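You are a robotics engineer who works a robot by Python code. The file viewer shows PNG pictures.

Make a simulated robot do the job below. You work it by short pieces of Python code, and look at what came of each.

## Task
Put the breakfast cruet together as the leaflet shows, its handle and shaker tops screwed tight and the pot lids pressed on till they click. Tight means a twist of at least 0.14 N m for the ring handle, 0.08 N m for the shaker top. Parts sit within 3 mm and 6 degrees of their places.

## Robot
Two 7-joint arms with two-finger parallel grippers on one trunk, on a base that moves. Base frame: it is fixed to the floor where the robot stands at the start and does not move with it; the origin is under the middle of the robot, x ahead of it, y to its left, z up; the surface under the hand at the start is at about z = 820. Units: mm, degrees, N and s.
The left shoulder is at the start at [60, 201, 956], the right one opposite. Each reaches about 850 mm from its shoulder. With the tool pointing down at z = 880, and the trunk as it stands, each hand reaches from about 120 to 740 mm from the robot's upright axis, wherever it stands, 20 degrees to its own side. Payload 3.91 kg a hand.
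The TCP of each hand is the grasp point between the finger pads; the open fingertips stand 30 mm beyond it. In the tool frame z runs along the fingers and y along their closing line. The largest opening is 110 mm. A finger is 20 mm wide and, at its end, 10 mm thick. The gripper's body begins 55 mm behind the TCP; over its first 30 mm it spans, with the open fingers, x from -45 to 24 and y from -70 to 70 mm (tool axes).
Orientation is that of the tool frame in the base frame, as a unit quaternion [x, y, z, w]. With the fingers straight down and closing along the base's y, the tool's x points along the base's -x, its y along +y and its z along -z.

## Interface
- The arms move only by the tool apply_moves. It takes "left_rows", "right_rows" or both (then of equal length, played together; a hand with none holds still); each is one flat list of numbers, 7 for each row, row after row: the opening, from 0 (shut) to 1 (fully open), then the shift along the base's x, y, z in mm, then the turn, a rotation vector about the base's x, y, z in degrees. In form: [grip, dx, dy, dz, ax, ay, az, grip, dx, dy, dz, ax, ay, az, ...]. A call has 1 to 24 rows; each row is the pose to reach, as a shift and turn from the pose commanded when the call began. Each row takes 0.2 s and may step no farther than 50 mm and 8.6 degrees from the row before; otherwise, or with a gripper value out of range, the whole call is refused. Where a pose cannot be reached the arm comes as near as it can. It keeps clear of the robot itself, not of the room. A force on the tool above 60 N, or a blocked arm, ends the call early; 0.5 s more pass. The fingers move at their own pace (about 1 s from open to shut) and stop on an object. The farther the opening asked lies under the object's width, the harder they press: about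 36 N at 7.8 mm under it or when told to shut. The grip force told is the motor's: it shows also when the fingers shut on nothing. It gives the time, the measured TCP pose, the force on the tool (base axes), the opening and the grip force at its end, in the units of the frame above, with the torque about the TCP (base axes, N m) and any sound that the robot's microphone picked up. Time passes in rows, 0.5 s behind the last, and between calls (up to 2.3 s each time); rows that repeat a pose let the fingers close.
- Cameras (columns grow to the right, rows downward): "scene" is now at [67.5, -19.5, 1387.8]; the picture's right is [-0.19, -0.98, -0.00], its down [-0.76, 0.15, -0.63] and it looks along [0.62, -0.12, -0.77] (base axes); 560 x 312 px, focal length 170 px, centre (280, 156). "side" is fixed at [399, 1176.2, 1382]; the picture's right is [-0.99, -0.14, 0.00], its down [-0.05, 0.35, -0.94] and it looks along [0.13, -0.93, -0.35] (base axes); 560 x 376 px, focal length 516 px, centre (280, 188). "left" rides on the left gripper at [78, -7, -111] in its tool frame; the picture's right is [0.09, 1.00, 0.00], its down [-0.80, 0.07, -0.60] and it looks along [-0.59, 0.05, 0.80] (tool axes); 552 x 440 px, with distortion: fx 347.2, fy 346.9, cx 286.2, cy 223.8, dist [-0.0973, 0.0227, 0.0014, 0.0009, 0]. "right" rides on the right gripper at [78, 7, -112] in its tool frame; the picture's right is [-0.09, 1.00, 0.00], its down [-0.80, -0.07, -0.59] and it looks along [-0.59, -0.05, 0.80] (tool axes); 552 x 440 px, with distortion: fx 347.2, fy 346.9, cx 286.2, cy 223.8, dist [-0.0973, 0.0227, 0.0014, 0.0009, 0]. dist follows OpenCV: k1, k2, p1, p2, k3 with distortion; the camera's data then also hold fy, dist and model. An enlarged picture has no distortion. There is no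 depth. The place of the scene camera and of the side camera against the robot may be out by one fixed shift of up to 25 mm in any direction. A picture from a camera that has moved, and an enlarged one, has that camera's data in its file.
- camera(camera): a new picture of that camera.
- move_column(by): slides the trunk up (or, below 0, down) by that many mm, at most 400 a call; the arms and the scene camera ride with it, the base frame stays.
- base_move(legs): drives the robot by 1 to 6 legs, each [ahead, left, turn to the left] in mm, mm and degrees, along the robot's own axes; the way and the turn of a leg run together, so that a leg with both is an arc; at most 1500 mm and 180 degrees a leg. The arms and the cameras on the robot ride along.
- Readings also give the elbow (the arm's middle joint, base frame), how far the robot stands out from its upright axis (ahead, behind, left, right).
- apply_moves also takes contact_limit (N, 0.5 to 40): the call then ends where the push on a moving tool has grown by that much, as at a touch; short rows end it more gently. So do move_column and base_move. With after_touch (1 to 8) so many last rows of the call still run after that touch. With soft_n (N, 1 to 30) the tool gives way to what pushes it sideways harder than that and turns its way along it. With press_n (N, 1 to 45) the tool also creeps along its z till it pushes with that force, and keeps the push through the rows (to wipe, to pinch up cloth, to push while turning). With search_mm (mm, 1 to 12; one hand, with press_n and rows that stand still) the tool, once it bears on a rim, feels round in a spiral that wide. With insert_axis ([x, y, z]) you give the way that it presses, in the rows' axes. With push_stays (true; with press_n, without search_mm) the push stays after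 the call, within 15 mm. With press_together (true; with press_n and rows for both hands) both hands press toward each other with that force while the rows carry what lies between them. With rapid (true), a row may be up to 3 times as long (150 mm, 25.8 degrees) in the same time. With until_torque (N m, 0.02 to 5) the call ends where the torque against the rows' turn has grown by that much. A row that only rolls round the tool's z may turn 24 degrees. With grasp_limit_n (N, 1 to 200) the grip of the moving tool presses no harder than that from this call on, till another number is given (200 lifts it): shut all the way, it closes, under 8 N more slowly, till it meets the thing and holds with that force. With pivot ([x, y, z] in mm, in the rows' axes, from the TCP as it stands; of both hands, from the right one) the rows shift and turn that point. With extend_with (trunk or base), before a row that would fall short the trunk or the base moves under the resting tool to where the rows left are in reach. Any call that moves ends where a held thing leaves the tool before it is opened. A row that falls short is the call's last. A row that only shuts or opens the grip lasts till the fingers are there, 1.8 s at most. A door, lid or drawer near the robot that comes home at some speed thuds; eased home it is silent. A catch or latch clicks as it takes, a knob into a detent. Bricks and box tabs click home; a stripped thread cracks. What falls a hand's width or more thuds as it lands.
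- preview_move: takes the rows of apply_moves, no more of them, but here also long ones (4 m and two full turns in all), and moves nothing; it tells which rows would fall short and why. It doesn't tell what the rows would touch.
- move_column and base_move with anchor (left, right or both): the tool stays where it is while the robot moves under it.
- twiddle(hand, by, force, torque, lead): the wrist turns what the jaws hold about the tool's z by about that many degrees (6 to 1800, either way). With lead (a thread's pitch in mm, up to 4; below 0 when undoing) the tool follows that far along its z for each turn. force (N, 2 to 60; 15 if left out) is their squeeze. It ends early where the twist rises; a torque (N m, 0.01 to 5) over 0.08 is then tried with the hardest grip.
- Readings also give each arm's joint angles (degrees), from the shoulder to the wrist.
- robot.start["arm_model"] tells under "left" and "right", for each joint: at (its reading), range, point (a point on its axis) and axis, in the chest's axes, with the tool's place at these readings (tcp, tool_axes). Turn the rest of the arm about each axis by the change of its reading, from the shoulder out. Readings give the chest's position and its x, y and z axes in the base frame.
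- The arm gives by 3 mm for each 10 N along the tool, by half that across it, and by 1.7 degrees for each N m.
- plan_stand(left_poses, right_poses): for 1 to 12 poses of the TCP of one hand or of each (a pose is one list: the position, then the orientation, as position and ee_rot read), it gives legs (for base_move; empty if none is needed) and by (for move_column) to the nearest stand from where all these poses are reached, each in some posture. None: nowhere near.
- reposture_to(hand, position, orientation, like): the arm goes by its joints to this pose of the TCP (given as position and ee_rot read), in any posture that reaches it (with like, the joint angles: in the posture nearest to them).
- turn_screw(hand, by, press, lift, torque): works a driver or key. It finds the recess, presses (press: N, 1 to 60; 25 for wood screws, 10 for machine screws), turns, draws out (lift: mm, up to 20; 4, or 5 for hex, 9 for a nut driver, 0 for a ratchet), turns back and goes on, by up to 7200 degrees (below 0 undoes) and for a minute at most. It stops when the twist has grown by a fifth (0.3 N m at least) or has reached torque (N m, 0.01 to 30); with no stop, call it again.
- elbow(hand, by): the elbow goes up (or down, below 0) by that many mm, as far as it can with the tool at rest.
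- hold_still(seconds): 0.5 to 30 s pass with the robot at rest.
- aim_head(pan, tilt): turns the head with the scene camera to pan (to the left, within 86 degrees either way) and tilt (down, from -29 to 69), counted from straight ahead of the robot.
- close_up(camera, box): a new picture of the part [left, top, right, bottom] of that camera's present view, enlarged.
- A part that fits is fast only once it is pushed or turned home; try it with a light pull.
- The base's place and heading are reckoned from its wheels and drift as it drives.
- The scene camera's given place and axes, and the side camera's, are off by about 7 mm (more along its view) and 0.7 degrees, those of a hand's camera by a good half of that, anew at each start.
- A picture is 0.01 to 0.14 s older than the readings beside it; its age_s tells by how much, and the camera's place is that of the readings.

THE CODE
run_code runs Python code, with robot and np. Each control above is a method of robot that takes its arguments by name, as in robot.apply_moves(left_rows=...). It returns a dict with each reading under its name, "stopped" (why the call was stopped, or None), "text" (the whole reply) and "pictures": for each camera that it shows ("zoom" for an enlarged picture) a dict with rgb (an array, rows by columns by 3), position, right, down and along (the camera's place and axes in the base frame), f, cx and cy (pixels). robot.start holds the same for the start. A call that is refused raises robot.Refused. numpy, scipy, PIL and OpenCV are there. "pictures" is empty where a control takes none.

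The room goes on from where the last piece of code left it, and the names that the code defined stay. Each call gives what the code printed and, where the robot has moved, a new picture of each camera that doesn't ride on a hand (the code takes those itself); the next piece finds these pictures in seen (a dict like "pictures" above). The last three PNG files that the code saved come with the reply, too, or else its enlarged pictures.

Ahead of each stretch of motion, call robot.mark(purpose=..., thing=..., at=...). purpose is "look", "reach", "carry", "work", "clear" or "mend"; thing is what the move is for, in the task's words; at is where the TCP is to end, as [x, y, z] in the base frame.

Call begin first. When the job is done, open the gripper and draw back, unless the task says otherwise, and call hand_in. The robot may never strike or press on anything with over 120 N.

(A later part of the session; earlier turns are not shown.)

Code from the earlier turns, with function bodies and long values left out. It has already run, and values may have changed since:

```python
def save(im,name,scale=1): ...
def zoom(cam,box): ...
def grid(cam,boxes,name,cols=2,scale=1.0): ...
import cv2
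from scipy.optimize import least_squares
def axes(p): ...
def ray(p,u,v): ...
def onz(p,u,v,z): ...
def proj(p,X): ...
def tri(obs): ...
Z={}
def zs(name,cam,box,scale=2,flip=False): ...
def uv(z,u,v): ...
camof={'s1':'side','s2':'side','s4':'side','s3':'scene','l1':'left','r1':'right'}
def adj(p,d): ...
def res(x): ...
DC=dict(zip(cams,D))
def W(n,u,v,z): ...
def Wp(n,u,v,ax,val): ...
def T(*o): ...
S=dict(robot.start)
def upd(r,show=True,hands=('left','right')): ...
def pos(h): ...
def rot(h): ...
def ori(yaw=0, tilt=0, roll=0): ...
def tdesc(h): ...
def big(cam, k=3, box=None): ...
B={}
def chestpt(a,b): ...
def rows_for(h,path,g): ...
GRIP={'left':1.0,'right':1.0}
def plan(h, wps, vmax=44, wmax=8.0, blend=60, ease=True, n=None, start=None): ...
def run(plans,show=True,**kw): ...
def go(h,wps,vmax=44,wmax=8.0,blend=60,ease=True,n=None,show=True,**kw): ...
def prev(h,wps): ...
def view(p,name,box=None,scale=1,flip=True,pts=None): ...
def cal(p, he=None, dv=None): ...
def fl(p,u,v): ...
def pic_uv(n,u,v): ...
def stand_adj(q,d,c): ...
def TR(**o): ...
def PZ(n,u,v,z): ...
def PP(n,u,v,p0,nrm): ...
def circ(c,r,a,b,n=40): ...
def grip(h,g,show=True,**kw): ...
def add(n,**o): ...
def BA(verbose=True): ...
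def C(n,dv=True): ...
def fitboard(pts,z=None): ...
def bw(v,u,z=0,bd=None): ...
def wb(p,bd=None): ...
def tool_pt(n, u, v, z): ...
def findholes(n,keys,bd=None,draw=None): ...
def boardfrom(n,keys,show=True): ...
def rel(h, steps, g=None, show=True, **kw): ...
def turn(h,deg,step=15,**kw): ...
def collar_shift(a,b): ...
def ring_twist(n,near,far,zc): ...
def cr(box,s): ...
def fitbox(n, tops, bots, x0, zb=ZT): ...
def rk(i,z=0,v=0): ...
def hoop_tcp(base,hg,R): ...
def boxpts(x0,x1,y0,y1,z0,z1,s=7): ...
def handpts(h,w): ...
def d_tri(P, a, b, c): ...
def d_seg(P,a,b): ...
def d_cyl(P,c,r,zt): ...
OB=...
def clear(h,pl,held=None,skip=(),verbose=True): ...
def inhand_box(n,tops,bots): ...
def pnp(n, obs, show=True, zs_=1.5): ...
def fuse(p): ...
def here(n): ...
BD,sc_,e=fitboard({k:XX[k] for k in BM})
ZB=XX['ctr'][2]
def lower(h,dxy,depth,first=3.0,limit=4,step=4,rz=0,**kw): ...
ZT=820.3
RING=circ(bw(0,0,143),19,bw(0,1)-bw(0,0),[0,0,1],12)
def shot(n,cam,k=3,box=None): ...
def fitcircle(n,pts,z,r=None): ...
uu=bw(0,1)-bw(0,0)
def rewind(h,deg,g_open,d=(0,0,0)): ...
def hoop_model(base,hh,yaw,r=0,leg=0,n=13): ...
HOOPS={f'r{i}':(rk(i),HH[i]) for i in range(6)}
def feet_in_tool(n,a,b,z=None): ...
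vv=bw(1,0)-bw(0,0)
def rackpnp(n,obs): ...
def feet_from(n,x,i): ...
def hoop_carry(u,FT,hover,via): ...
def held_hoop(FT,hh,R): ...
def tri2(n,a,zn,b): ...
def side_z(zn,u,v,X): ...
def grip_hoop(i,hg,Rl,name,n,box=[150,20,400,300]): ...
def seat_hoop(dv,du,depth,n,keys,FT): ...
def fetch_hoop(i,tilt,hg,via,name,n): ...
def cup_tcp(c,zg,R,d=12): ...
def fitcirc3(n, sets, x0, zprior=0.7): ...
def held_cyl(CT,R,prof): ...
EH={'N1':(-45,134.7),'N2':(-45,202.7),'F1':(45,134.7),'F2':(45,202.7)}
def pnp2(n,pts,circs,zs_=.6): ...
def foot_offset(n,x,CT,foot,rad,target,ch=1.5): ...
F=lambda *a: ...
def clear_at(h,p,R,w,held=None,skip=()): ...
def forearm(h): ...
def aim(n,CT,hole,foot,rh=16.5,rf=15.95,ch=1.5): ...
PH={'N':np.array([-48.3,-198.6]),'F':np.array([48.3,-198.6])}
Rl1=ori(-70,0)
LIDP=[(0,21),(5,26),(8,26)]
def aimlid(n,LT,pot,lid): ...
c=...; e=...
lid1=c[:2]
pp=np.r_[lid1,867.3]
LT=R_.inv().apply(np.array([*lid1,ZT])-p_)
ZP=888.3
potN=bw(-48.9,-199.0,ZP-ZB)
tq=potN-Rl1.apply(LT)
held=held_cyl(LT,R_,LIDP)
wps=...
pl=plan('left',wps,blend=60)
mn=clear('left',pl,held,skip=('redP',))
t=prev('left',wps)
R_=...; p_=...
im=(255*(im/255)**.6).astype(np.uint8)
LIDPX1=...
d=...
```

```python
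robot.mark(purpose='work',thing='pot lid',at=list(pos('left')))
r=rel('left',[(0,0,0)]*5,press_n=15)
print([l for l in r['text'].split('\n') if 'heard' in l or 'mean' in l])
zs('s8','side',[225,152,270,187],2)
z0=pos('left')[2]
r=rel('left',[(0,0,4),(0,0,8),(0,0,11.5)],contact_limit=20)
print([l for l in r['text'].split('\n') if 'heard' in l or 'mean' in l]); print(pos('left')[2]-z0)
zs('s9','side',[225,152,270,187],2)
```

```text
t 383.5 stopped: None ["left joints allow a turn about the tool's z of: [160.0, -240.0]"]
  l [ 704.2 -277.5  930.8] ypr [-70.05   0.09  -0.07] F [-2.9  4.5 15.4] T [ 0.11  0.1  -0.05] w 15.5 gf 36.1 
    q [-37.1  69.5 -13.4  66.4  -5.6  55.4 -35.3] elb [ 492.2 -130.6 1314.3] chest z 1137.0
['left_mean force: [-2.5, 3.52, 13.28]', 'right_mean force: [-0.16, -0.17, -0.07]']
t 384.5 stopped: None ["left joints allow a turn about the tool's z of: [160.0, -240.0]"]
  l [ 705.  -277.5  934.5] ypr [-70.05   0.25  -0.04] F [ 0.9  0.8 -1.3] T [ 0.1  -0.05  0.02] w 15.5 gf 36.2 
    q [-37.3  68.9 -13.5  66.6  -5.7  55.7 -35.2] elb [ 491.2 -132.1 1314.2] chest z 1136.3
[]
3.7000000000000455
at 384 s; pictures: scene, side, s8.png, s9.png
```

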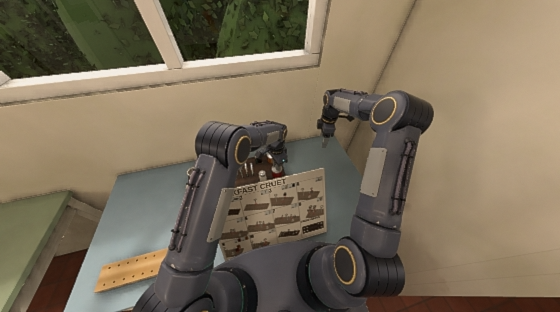

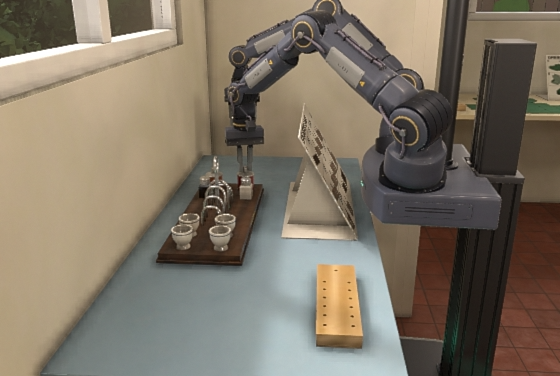

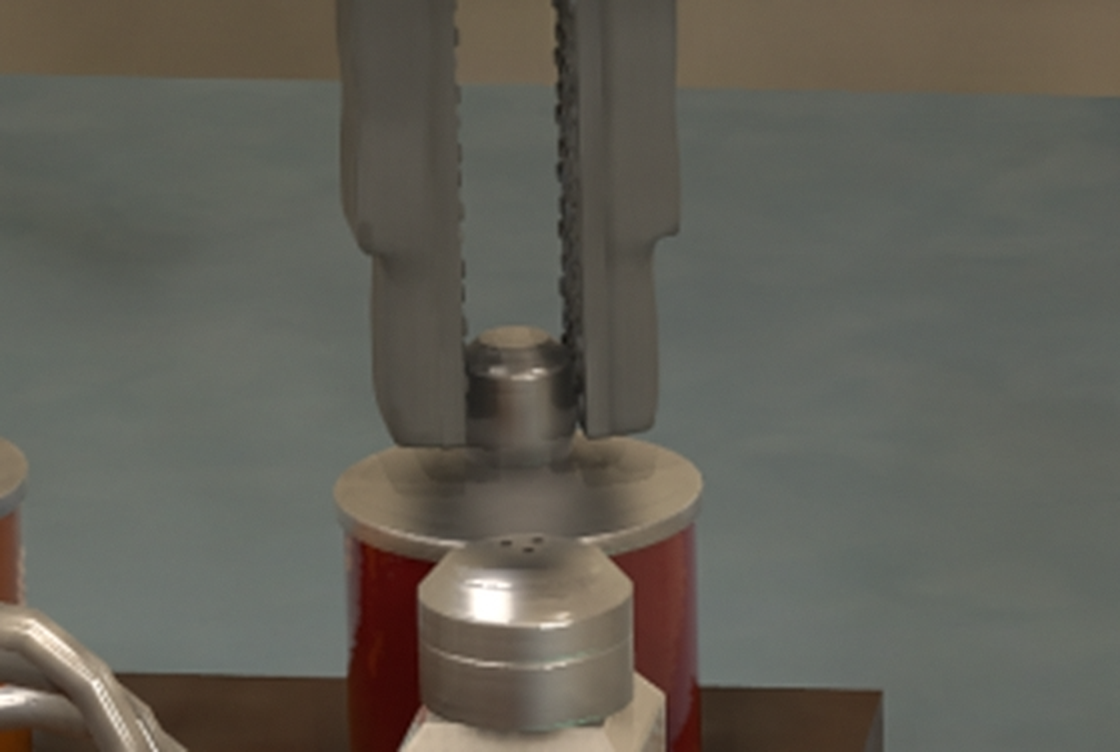

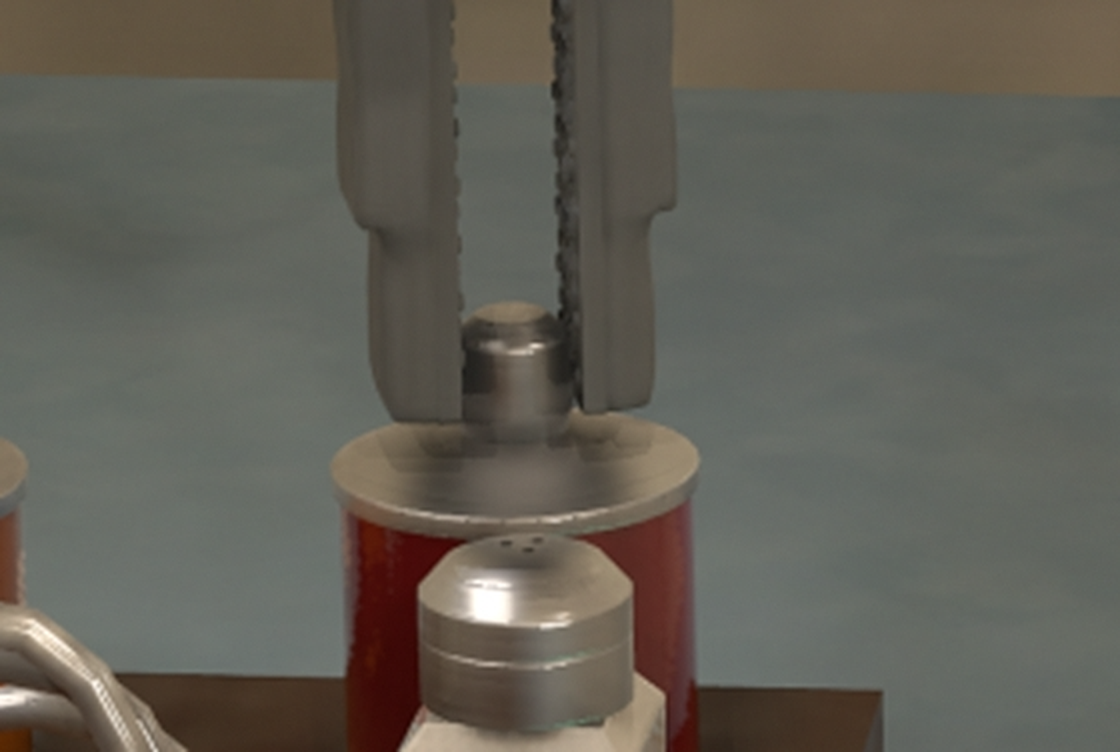

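```python
r=rel('left',[(0,0,-2.5),(0,0,-4.5),(0,0,-6.5),(0,0,-8.5),(0,0,-10)],contact_limit=4)
print('z vs seated',pos('left')[2]-z0)
if abs(pos('left')[2]-z0)<1.8:
    p0=pos('left'); OB['redP']=(tuple(bw(*PH['N'])[:2]),26,915)
    rest=np.array([640,190,1040.])
    wps=[(p0+[0,0,70],None,.36),(bw(-78,-30,195),Rl1,.48),(rest,Rl1,.6)]
    g0=GRIP['left']; GRIP['left']=.32
    pl=plan('left',wps,blend=50); mn=clear('left',pl,skip=('redP',)); GRIP['left']=g0
    if mn>18:
        robot.mark(purpose='clear',thing='pot lid',at=list(rest))
        grip('left',.32,show=False)
        r=run({'left':pl})
        zs('s9','side',[150,145,290,270],2)
        z_=big('scene',6,[178,135,300,215]); save(z_['rgb'],'b.png',1.6)
        shot('fin','left',3); view(C('fin'),'a.png',None,.75)
```

```text
t 385.9 stopped: stopped in row 5 (left hand): the force on the tool changed by as much as was asked; the commanded pose now lies on the row's line, as far along as the tool got ["left joints allow a turn about the tool's z of: [160.0, -240.0]", "stopped in row 5 (left hand): the force on the tool changed by as much as was asked; the commanded pose now lies on the row's line, as far along as the tool got"]
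  l [ 705.5 -276.5  931. ] ypr [-69.96  -0.09   0.07] F [ 0.2  0.3 -0.1] T [-0.01 -0.06  0.  ] w 15.5 gf 36.0 
    q [-37.   69.2 -13.3  66.7  -5.6  55.1 -35.3] elb [ 491.1 -129.7 1314.8] chest z 1136.3
z vs seated 0.20000000000004547
left 14 rows; near: {'ring': (33.7, 6), 'orgP': (35.5, 0)}
t 391.4 stopped: None ["left joints allow a turn about the tool's z of: [100.0, -310.0]"]
  l [ 640.3  190.6 1039.9] ypr [-70.21   0.04   0.25] F [ 0.1 -0.9  0.5] T [ 0.   -0.01 -0.01] w 66.2 gf 0.1 
    q [  1.8  26.3 -23.   92.1 -10.3  55.9 -86.9] elb [ 392.6  117.  1422.1] chest z 1137.1
at 391 s; pictures: scene, side, s9.png, b.png, a.png
```

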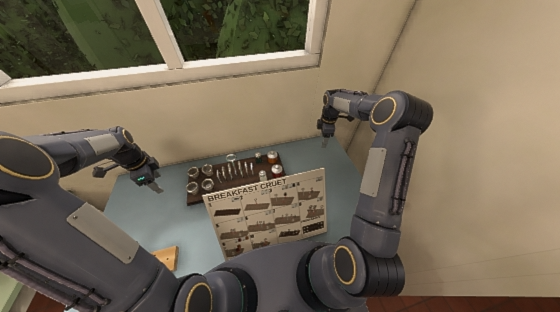

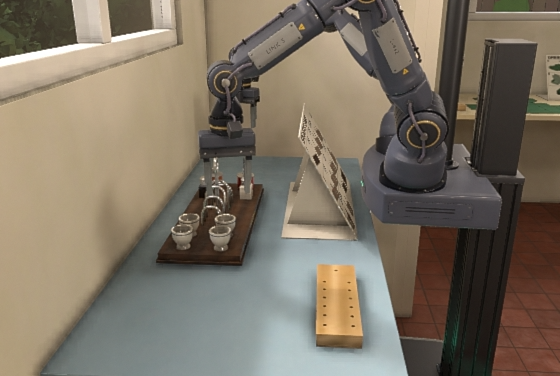

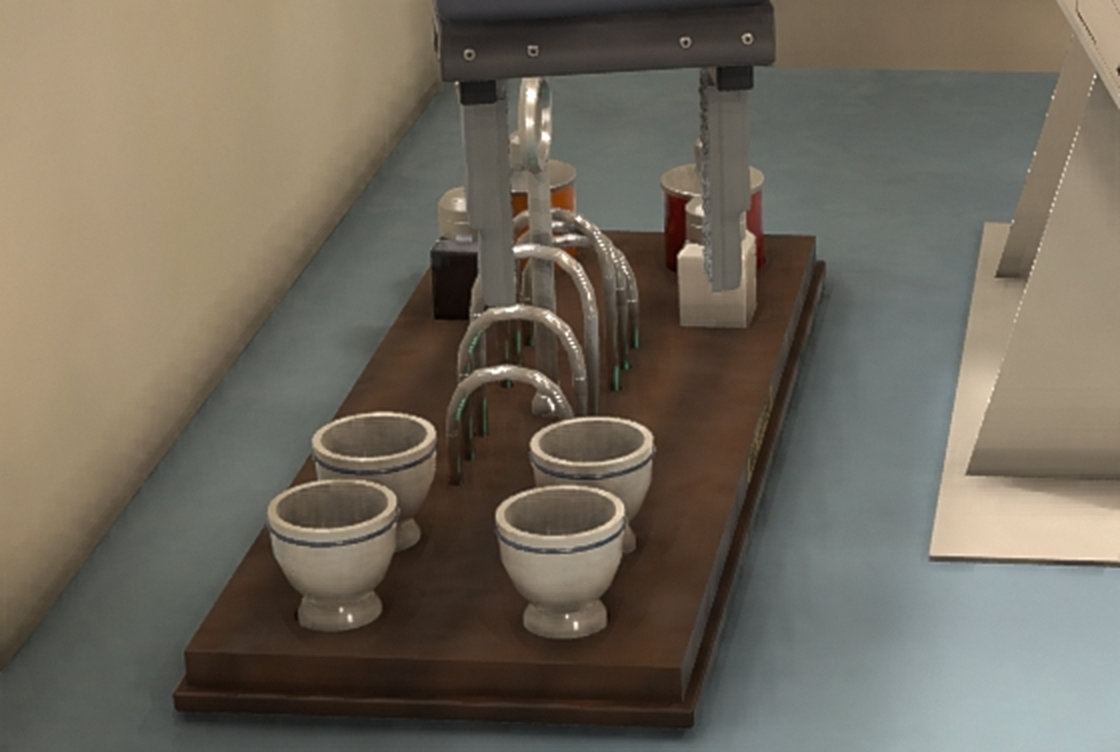

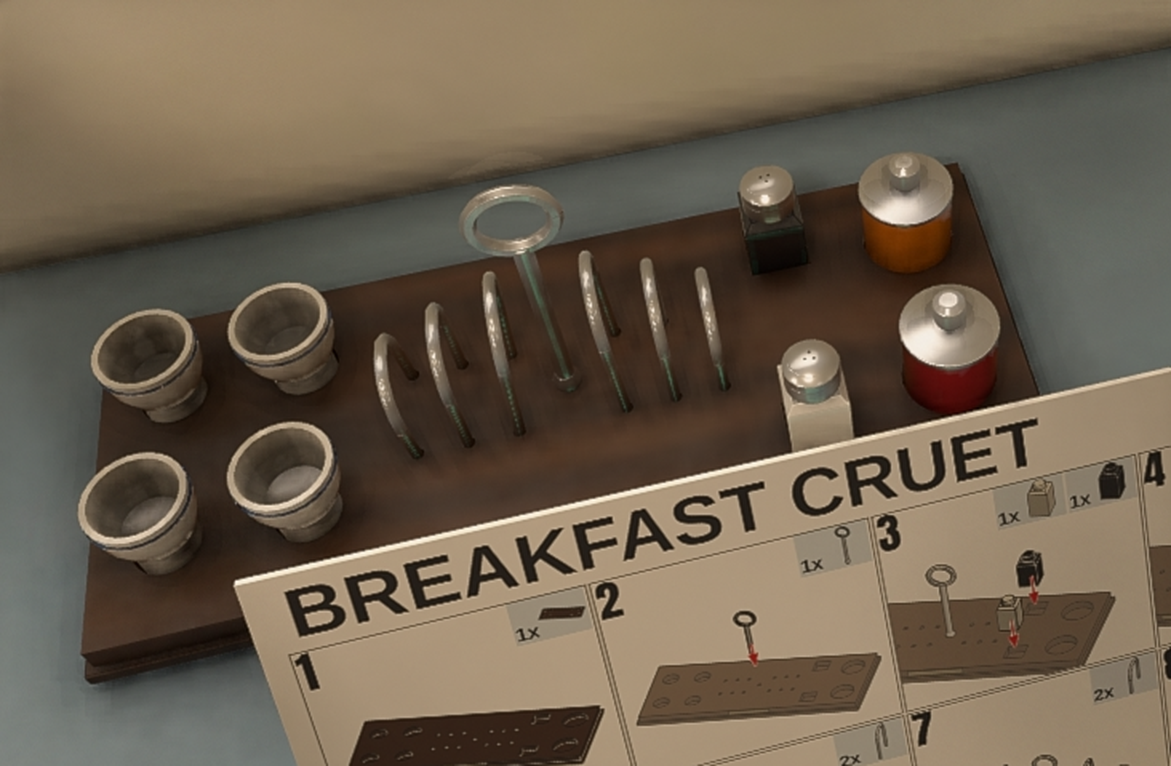

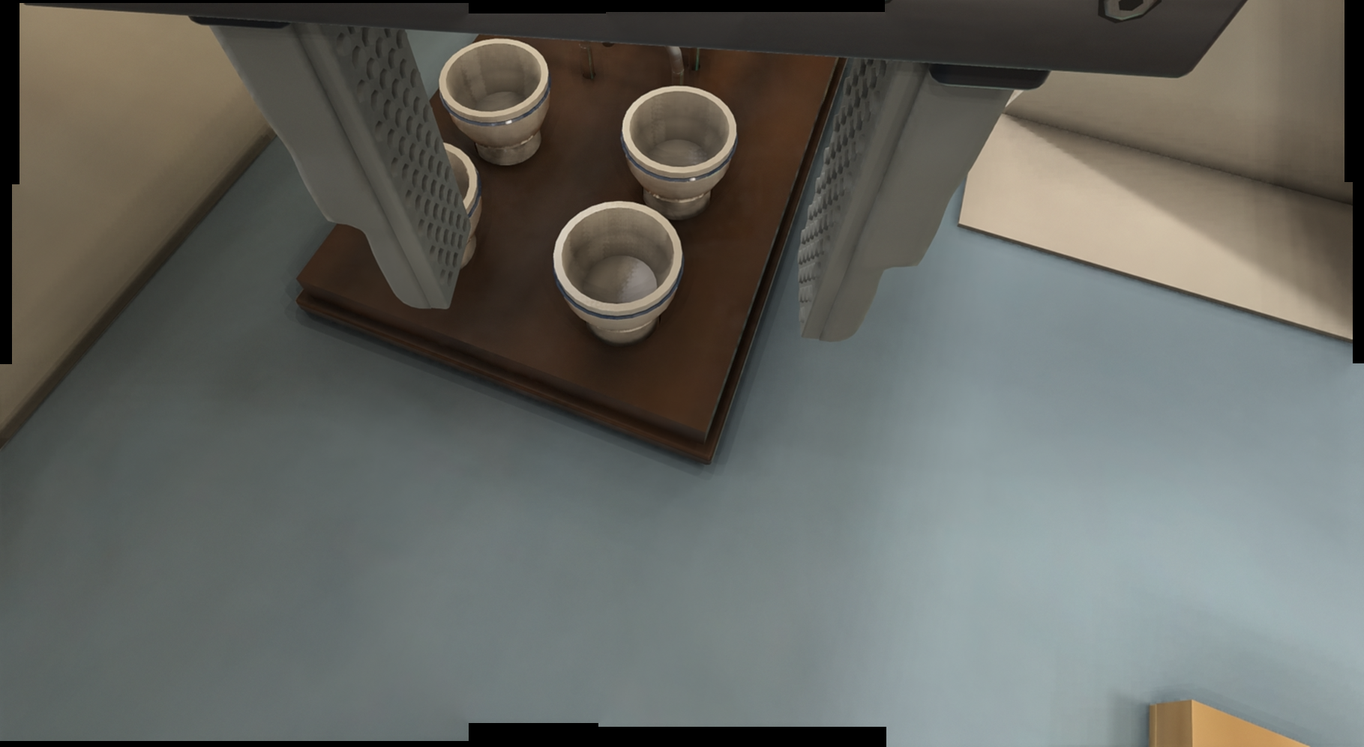

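```python
z_=big('scene',6,[178,135,300,215]); q=adj(z_,DC['scene'])
P=[]
for k,(c,hh) in HOOPS.items():
    P+=[c-25*vv,c+25*vv]+[c+[0,0,hh-28]-25*np.cos(a)*vv+[0,0,25*np.sin(a)] for a in np.linspace(0,np.pi,5)]
for k in EH: P+=list(circ(bw(*EH[k],45),24.55,[1,0,0],[0,1,0],8))
for k in PH: P+=list(circ(bw(*PH[k],44.5),25.9,[1,0,0],[0,1,0],8))
im=z_['rgb']; s=2.0; im2=cv2.resize(im,None,fx=s,fy=s,interpolation=cv2.INTER_CUBIC)
for u,v in proj(q,np.array(P)): cv2.circle(im2,(int(round((u+.5)*s-.5)),int(round((v+.5)*s-.5))),2,(0,255,0),-1)
save(im2[150:800],'a.png',1)
shot('finr','right',3); view(C('finr'),'b.png',None,.7)
print(S['left_width'],S['right_width'],pos('left'),pos('right'))
```

```text
66.2 65.9 [ 640.06  191.17 1039.58] [ 760.88 -517.76 1009.88]
at 391 s; pictures: a.png, b.png
```

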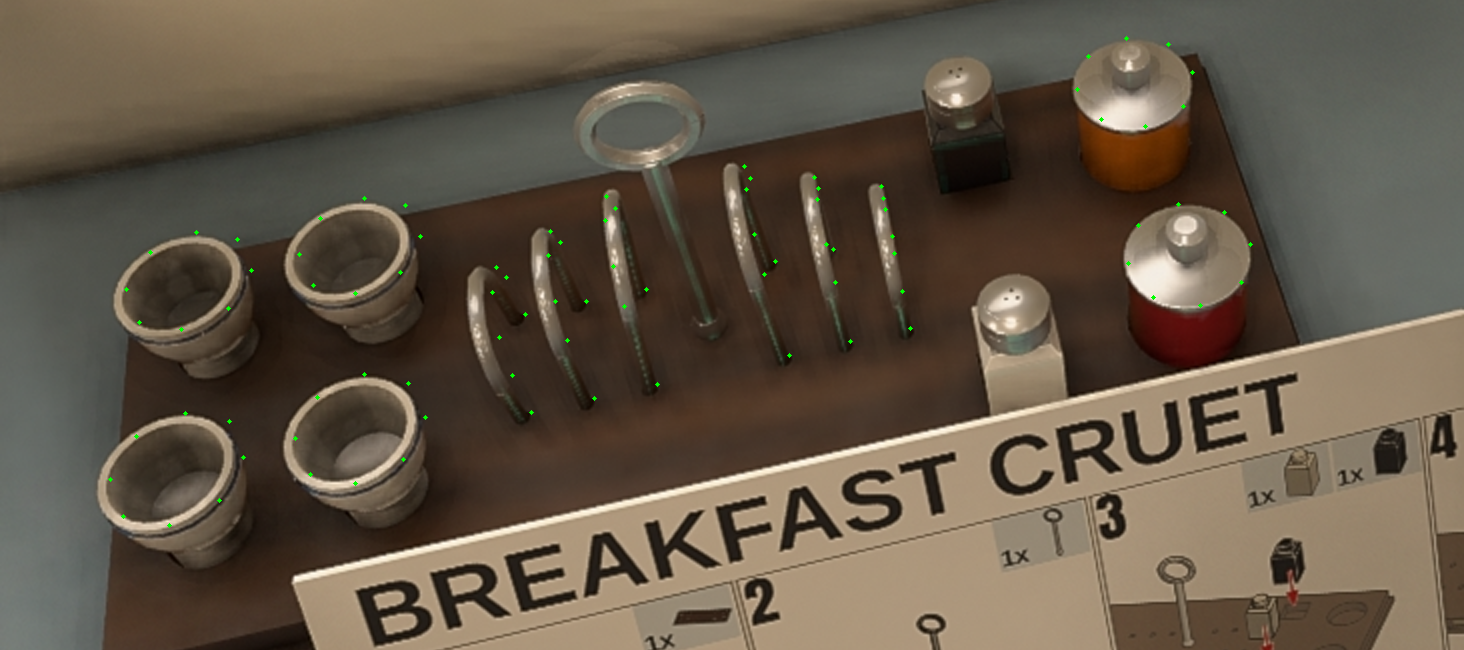

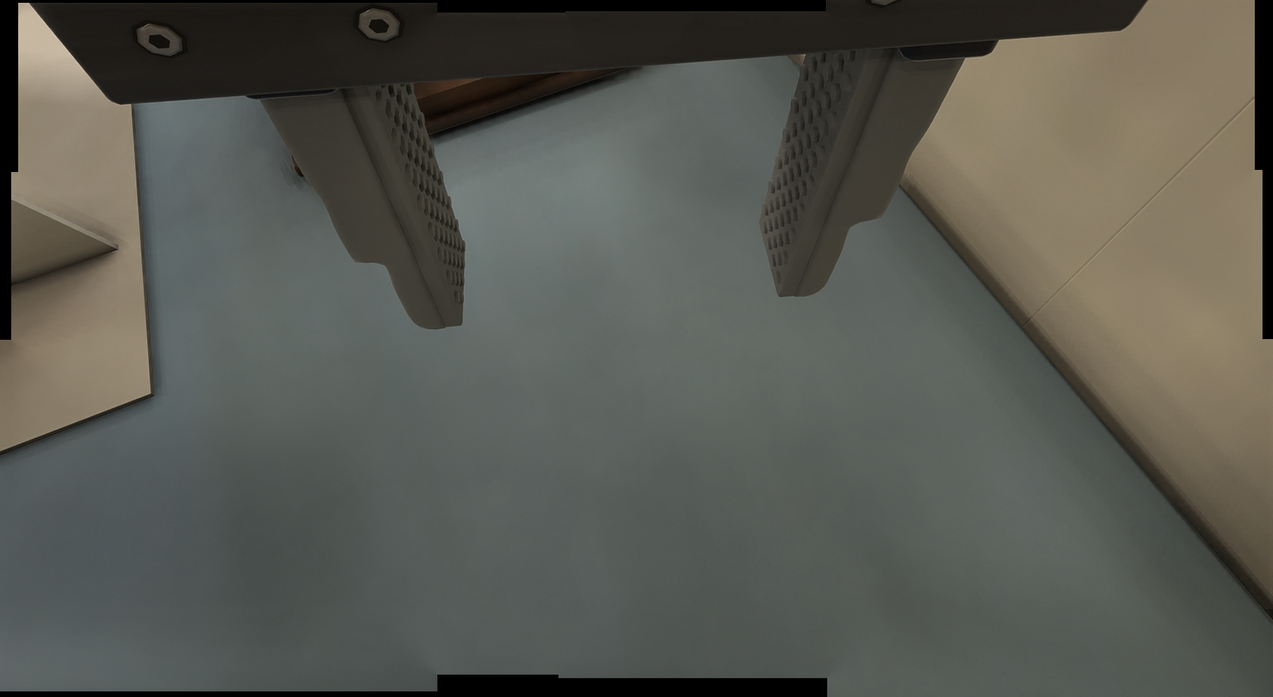

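```python
zz=zs('hp','scene',[212,155,258,187],2)
print(zz['rgb'].shape, camof.get('hp'))
camof['hp']='scene'
```

```text
(312, 560, 3) None
at 391 s; pictures: hp.png
```

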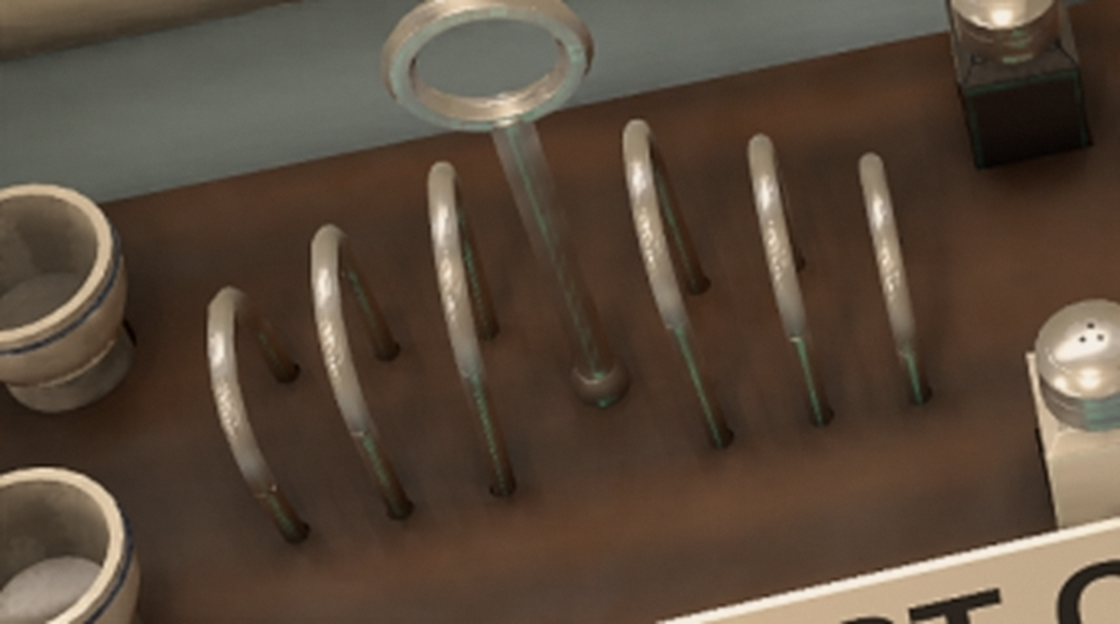

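```python
feet={'b+3':((295,532),(287,372)),'b+2':((400,509),(387,350)),'b+1':((503,487),(487,328)),'b-1':((721,437),(698,284)),'b-2':((821,415),None),'b-3':((919,393),None)}
arc={'b+3':[(222,320),(222,355),(228,400),(245,455),(264,490)],'b+2':[(326,250),(325,290),(331,335),(345,390),(360,432)],'b+1':[(443,185),(444,225),(451,280),(462,335),(470,372)],'b-1':[(637,140),(641,185),(650,235),(664,290),(674,325)],'b-2':[(761,155),(766,195),(775,245),(786,295),(795,335)],'b-3':[(871,170),(877,205),(887,255),(897,305),(905,348)]}
def pix(u,v): return np.array(uv(Z['hp'],u,v)[1:])
def cam_(x): return adj(Z['hp'],np.r_[np.array(DC['scene'])[:3]+x,np.array(DC['scene'])[3:]])
def res(x):
    q=cam_(x); r=[]
    for k,(a,b) in feet.items():
        c=HOOPS[k][0]; r+=list(proj(q,c-25*vv)[0]-pix(*a))
        if b: r+=list(proj(q,c+25*vv)[0]-pix(*b))
    return np.r_[r,x*.05]
s=least_squares(res,np.zeros(3)); print(s.x,np.abs(s.fun).max()); q=cam_(s.x)
for k,(c,hh) in HOOPS.items():
    L=np.array([-25*vv+[0,0,z] for z in np.linspace(0,hh-28,60)]+[np.array([0,0,hh-28])-25*np.cos(a)*vv+[0,0,25*np.sin(a)] for a in np.linspace(0,np.pi*.8,200)])
    def rr(t):
        P=proj(q,c+L+np.outer((L[:,2]+1)*np.tan(np.radians(t)),uu)); return sum(np.min(np.sum((P-pix(*a))**2,1)) for a in arc[k])
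    ts=np.linspace(-8,8,161); t=ts[np.argmin([rr(t) for t in ts])]
    print(k,'lean %.1f deg'%t,'shift at mid height %.1f mm, at top %.1f mm'%(((hh-14)/2)*np.tan(np.radians(t)),hh*np.tan(np.radians(t))))
```

```text
[ 6.24 -1.78 -6.71] 0.5668663834635481
b+1 lean -4.0 deg shift at mid height -2.6 mm, at top -6.2 mm
b-1 lean 1.9 deg shift at mid height 1.2 mm, at top 3.0 mm
b-2 lean 0.6 deg shift at mid height 0.3 mm, at top 0.8 mm
b+2 lean 0.0 deg shift at mid height 0.0 mm, at top 0.0 mm
b+3 lean 3.3 deg shift at mid height 1.2 mm, at top 3.3 mm
b-3 lean 0.8 deg shift at mid height 0.3 mm, at top 0.8 mm
at 391 s; pictures: none, as the robot has not moved
```

```python
z_=big('scene',6,[215,145,262,190]); z_['scale']=1; z_['flip']=False
print(z_['rgb'].shape)
q=adj(z_,np.r_[np.array(DC['scene'])[:3]+s.x,np.array(DC['scene'])[3:]])
im=(255*(z_['rgb']/255.)**.75).astype(np.uint8)
c0=proj(q,bw(0,0,70))[0]; x0=int(c0[0]-125); y0=int(c0[1]-85); x0=max(x0,0); y0=max(y0,0); k=4.4
im2=cv2.resize(im[y0:y0+215,x0:x0+270],None,fx=k,fy=k,interpolation=cv2.INTER_CUBIC)
P=[bw(0,0,z) for z in np.linspace(0,120,9)]+list(RING)
for kk,(c,hh) in HOOPS.items():
    P+=[c-25*vv+[0,0,z] for z in np.linspace(0,hh-28,5)]+[c+25*vv+[0,0,z] for z in np.linspace(0,hh-28,5)]+[c+[0,0,hh-28]-25*np.cos(a)*vv+[0,0,25*np.sin(a)] for a in np.linspace(0,np.pi,7)]
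for u,v in proj(q,np.array(P)): cv2.circle(im2,(int(round((u-x0+.5)*k-.5)),int(round((v-y0+.5)*k-.5))),2,(0,255,0),-1)
save(im2,'a.png',1)
print([k_ for k_ in B.keys()])
```

```text
(311, 559, 3)
['L0', 'R0', 'L1', 'R1', 'L2', 'S2', 'L3', 'L4', 'L5', 'L6', 'R2', 'L7', 'L8', 'L9', 'L10', 'R3', 'L11', 'S3', 'R4', 'R5', 'R6', 'R7', 'R8', 'R9', 'R10', 'R11', 'R12', 'R13', 'R14', 'R15', 'R16', 'R17', 'L12', 'L13', 'R18', 'L14', 'L15', 'L16', 'L17', 'L18', 'L19', 'L20', 'L21', 'L22', 'L23', 'L24', 'L25', 'L26', 'L27', 'L28', 'L29', 'L30', 'L31', 'L32', 'L33', 'L34', 'L35', 'L36', 'L37', 'c4b', 'c4c', 'org1', 'g4', 'h4', 'h4b', 'c5', 'g5', 'h5', 'h5b', 'c6', 'g6', 'h6', 'r1', 'g7', 'h7', 'h7b', 'l2', 'org2', 'g8', 'h8', 'h8b', 'h8c', 'l1', 'l2b', 'gl2', 'hl2', 'hl2b', 'hl2c', 'hl2d', 'hl2e', 'l1b', 'gl1', 'hl1', 'hl1c', 'fin', 'finr']
at 391 s; pictures: a.png
```

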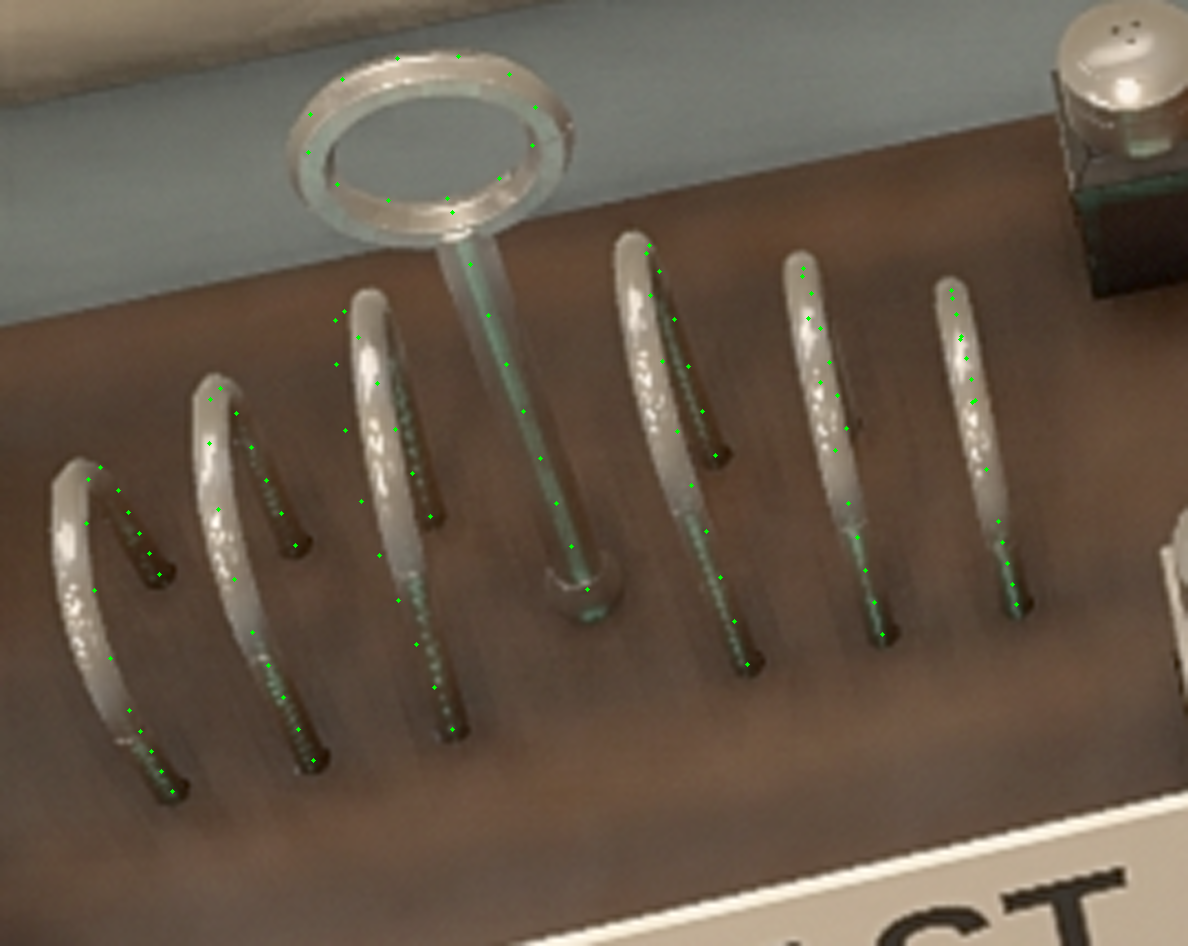

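```python
Rh=ori(BD[2],-35)
pc=bw(-23,23,72); pt=pc-Rh.apply([0,0,22]); ph=pt-Rh.apply([0,0,32])
print(pt,ph)
wps=[(bw(-72,110,165),ori(-15,-26),.3),(ph+[-4,8,14],Rh,.18),(ph,Rh,.17)]
pl=plan('left',wps,blend=40); clear('left',pl); print(prev('left',wps+[(pt,Rh,.17)])[:200])
sv=(S['left_position'],S['left_ee_rot'],GRIP['left'])
S['left_position']=list(ph); S['left_ee_rot']=list(Rh.as_quat()); GRIP['left']=.17
clear('left',([(pt,Rh),(pt+5*uu,Rh)],[.17,.075]),skip=('b+1',))
S['left_position'],S['left_ee_rot'],GRIP['left']=sv
```

```text
[702.02 -54.7  936.91] [683.7  -55.95 963.12]
left 12 rows; near: {'leaflet': (-2.2, 9), 'stand': (24.5, 10), 'stem': (23.7, 11), 'ring': (31.9, 10), 'b+1': (19.9, 11), 'b+2': (33.0, 11), 'b-1': (34.6, 11)}
every row is in reach
left 2 rows; near: {'leaflet': (12.3, 0), 'stand': (31.2, 0), 'stem': (5.6, 0), 'ring': (26.3, 0), 'b-1': (21.6, 0), 'b+2': (7.9, 0), 'b+3': (36.8, 0)}
at 391 s; pictures: scene, side
```

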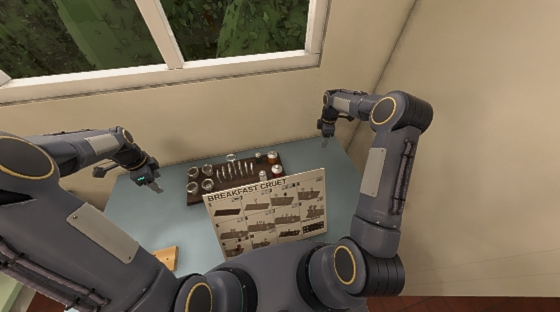

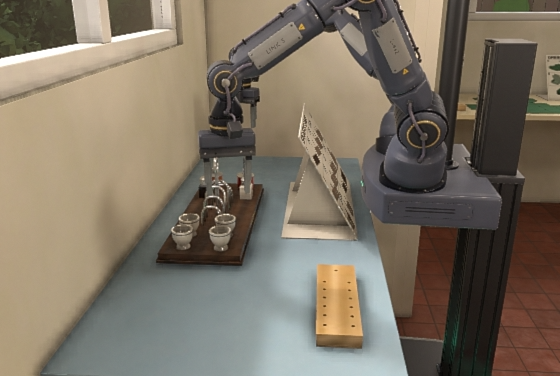

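```python
for yaw in(4,-6,-16):
  for tilt in(-24,-28,-32):
    Rh=ori(yaw,tilt); pc=bw(-26,23,70); pt=pc-Rh.apply([0,0,22]); ph=pt+[0,0,26]-8*vv
    print(yaw,tilt)
    wps=[(bw(-62,150,135),ori(yaw-25,tilt+6),.3),(ph+40*uu+[0,0,4],Rh,.18),(ph,Rh,.17)]
    pl=plan('left',wps,blend=40); clear('left',pl)
    sv=(S['left_position'],S['left_ee_rot'],GRIP['left'])
    S['left_position']=list(ph); S['left_ee_rot']=list(Rh.as_quat()); GRIP['left']=.17
    clear('left',([(pt,Rh),(pt+5*uu,Rh)],[.17,.075]),skip=('b+1',))
    S['left_position'],S['left_ee_rot'],GRIP['left']=sv
```

```text
4 -24
left 12 rows; near: {'leaflet': (22.5, 9), 'stem': (16.7, 11), 'ring': (27.3, 11), 'b+1': (12.0, 11), 'b+2': (25.6, 11), 'b+3': (43.4, 10), 'b-1': (30.5, 11)}
left 2 rows; near: {'leaflet': (43.8, 0), 'stem': (8.8, 0), 'ring': (12.2, 0), 'b-1': (20.7, 0), 'b+2': (7.7, 0), 'b+3': (36.7, 0)}
4 -28
left 12 rows; near: {'leaflet': (21.9, 9), 'stem': (16.6, 11), 'ring': (28.4, 11), 'b+1': (12.6, 11), 'b+2': (25.9, 11), 'b+3': (43.4, 10), 'b-1': (30.8, 11)}
left 2 rows; near: {'leaflet': (37.6, 0), 'stem': (8.7, 0), 'ring': (18.4, 1), 'b-1': (21.2, 0), 'b+2': (7.7, 0), 'b+3': (36.8, 0)}
4 -32
left 12 rows; near: {'leaflet': (22.3, 9), 'stand': (36.7, 10), 'stem': (16.4, 11), 'ring': (29.5, 11), 'b+1': (13.2, 11), 'b+2': (26.2, 11), 'b+3': (43.1, 10), 'b-1': (31.0, 11)}
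left 2 rows; near: {'leaflet': (21.8, 0), 'stand': (37.4, 1), 'stem': (8.5, 0), 'ring': (24.6, 0), 'b-1': (21.6, 0), 'b+2': (7.8, 0), 'b+3': (36.8, 0)}
-6 -24
left 11 rows; near: {'leaflet': (27.1, 8), 'stem': (20.1, 10), 'ring': (30.2, 10), 'b+1': (10.7, 10), 'b+2': (24.2, 10), 'b+3': (41.9, 9), 'b-1': (30.1, 10)}
left 2 rows; near: {'leaflet': (42.5, 0), 'stem': (12.3, 0), 'ring': (13.7, 0), 'b-1': (22.2, 0), 'b+2': (8.4, 0), 'b+3': (36.7, 0)}
-6 -28
left 11 rows; near: {'leaflet': (27.2, 8), 'stem': (19.9, 10), 'ring': (31.2, 10), 'b+1': (11.3, 10), 'b+2': (24.4, 10), 'b+3': (41.7, 9), 'b-1': (30.3, 10)}
left 2 rows; near: {'leaflet': (39.7, 1), 'stem': (12.1, 0), 'ring': (19.9, 0), 'b-1': (22.9, 0), 'b+2': (8.3, 0), 'b+3': (36.5, 0)}
-6 -32
left 11 rows; near: {'leaflet': (28.4, 8), 'stand': (35.8, 10), 'stem': (19.8, 10), 'ring': (32.3, 10), 'b+1': (12.0, 10), 'b+2': (24.4, 10), 'b+3': (41.2, 9), 'b-1': (30.5, 10)}
left 2 rows; near: {'leaflet': (24.2, 0), 'stand': (36.5, 1), 'stem': (12.0, 0), 'ring': (26.1, 0), 'b-1': (23.6, 0), 'b+2': (8.3, 0), 'b+3': (36.3, 0)}
-16 -24
left 10 rows; near: {'leaflet': (33.7, 8), 'stem': (22.4, 9), 'ring': (31.7, 9), 'b+1': (10.0, 9), 'b+2': (23.0, 9), 'b+3': (40.5, 8), 'b-1': (30.6, 9)}
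left 2 rows; near: {'stem': (15.0, 0), 'ring': (14.1, 0), 'b-1': (24.7, 0), 'b+2': (7.4, 0), 'b+3': (35.6, 0)}
-16 -28
left 10 rows; near: {'leaflet': (34.1, 8), 'stem': (22.2, 9), 'ring': (32.8, 9), 'b+1': (10.6, 9), 'b+2': (22.9, 9), 'b+3': (39.9, 8), 'b-1': (30.8, 9)}
left 2 rows; near: {'leaflet': (43.7, 1), 'stem': (14.8, 0), 'ring': (20.1, 0), 'b-1': (24.7, 0), 'b+2': (7.4, 0), 'b+3': (35.5, 0)}
-16 -32
left 10 rows; near: {'leaflet': (34.3, 9), 'stand': (42.0, 9), 'stem': (22.1, 9), 'ring': (33.9, 9), 'b+1': (11.4, 9), 'b+2': (22.6, 9), 'b+3': (39.5, 8), 'b-1': (31.1, 9)}
left 2 rows; near: {'leaflet': (28.6, 0), 'stand': (42.0, 0), 'stem': (14.7, 0), 'ring': (26.1, 0), 'b-1': (24.6, 0), 'b+2': (7.5, 0), 'b+3': (35.5, 0)}
at 391 s; pictures: none, as the robot has not moved
```

```python
Rh=ori(-3,-28); pc=bw(-26,23,70); pt=pc-Rh.apply([0,0,22]); ph=pt+[0,0,26]-8*vv
wps=[(bw(-52,150,138),ori(-32,-20),.3),(ph+45*uu+5*vv+[0,0,6],ori(-8,-27),.19),(ph,Rh,.18)]
pl=plan('left',wps,vmax=36,blend=40); mn=clear('left',pl); t=prev('left',wps+[(pt,Rh,.18)]); print(t[:100])
if mn>9 and t.startswith('every'):
    robot.mark(purpose='mend',thing='tall hoop',at=list(pt))
    r=run({'left':pl}); print(forearm('left'))
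    shot('m1','left',3,[100,20,470,330])
    P=[bw(0,0,z) for z in np.linspace(0,120,9)]
    for kk,(c,hh) in HOOPS.items():
        P+=[c-25*vv+[0,0,z] for z in np.linspace(0,hh-28,4)]+[c+25*vv+[0,0,z] for z in np.linspace(0,hh-28,4)]+[c+[0,0,hh-28]-25*np.cos(a)*vv+[0,0,25*np.sin(a)] for a in np.linspace(0,np.pi,7)]
    HP=np.array(P); view(C('m1'),'a.png',None,1,pts=HP)
```

```text
left 11 rows; near: {'leaflet': (31.5, 8), 'stem': (19.0, 10), 'ring': (30.8, 10), 'b+1': (11.7, 10), 'b+2': (24.4, 10), 'b+3': (40.3, 9), 'b-1': (29.8, 10)}
every row is in reach
t 394.4 stopped: None ["left joints allow a turn about the tool's z of: [250.0, -240.0]"]
  l [695.3 -56.7 964.1] ypr [ -2.96 -28.13   0.03] F [-0.3  0.5  0.6] T [-0.02 -0.03 -0.02] w 20.7 gf 0.0 
    q [-37.3  45.5 -36.3 112.5  25.6   4.  -17.6] elb [ 431.5  -50.7 1410.3] chest z 1136.4
(100.0, 255.0)
at 394 s; pictures: scene, side, a.png
```

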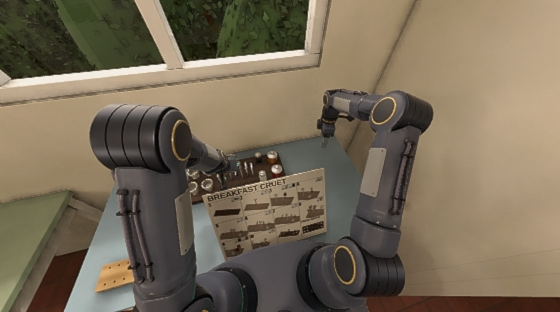

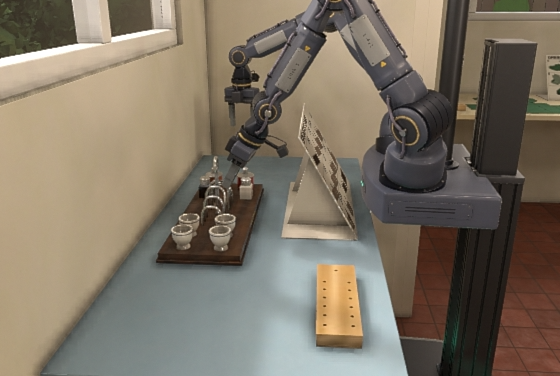

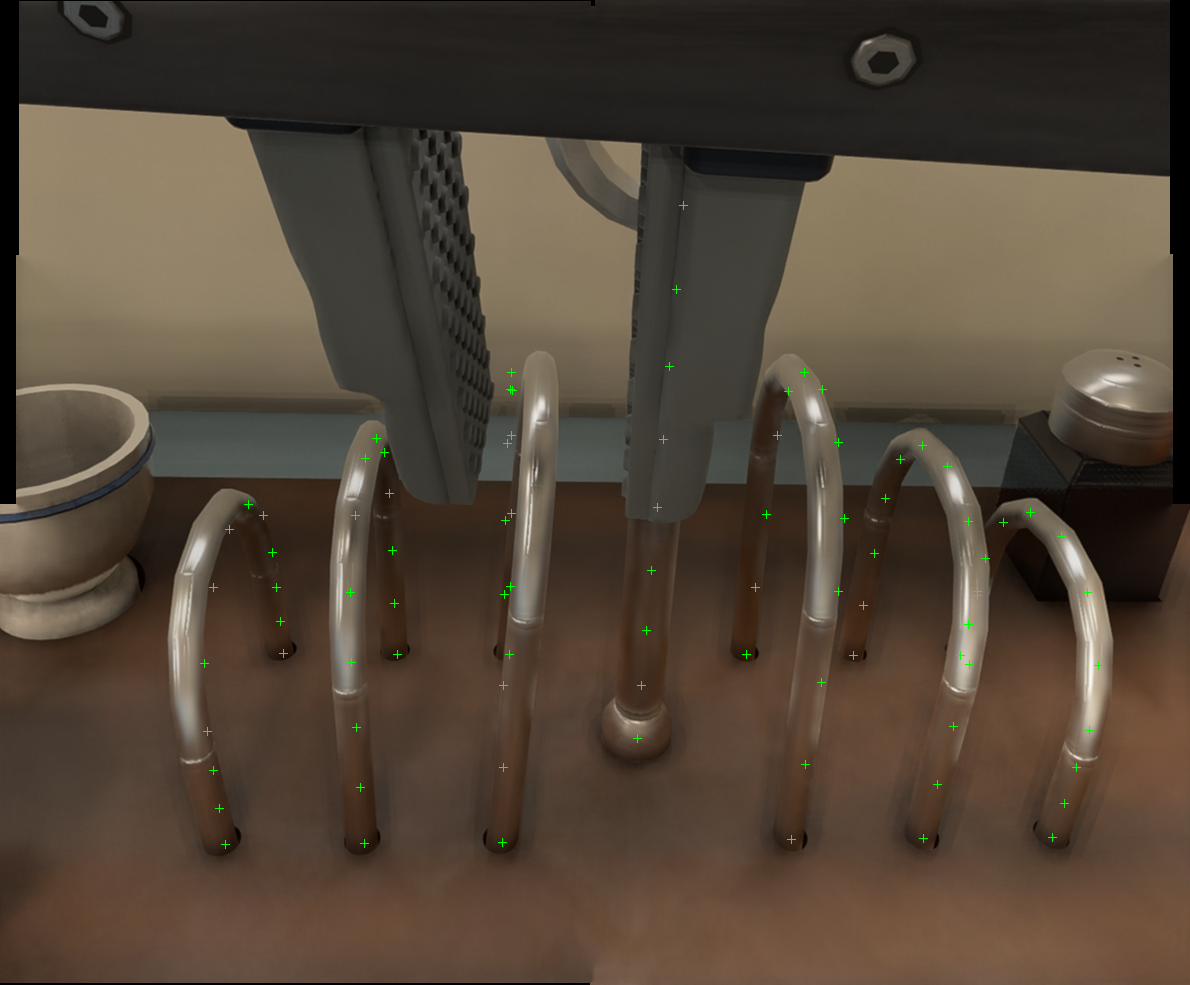

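```python
p_,R_=here('m1'); now=p_+R_.apply([0,0,22]); print('pad centre',wb(now),now[2]-ZB)
d=bw(-26,23.2,70)-now; print(d)
r=rel('left',[d*.5,d],contact_limit=3)
if not r['stopped']:
    shot('m2','left',3,[100,20,470,330]); p_,R_=here('m2'); now=p_+R_.apply([0,0,22]); print('pad centre',wb(now),now[2]-ZB)
    view(C('m2'),'a.png',None,1,pts=HP)
```

```text
pad centre [-32.99  20.71] 97.41493572387049
[  6.81   2.96 -27.41]
t 395.9 stopped: None ["left joints allow a turn about the tool's z of: [340.0, -330.0]"]
  l [701.3 -52.  935.4] ypr [ -3.21 -28.01   0.09] F [ 0.1 -0.4  0.4] T [ 0.   -0.04 -0.01] w 20.7 gf 0.0 
    q [-31.4  48.4 -31.2 111.3  25.    0.  -18.5] elb [ 454.4  -41.  1393.1] chest z 1136.4
pad centre [-26.71  24.11] 69.19734809201361
at 396 s; pictures: scene, side, a.png
```

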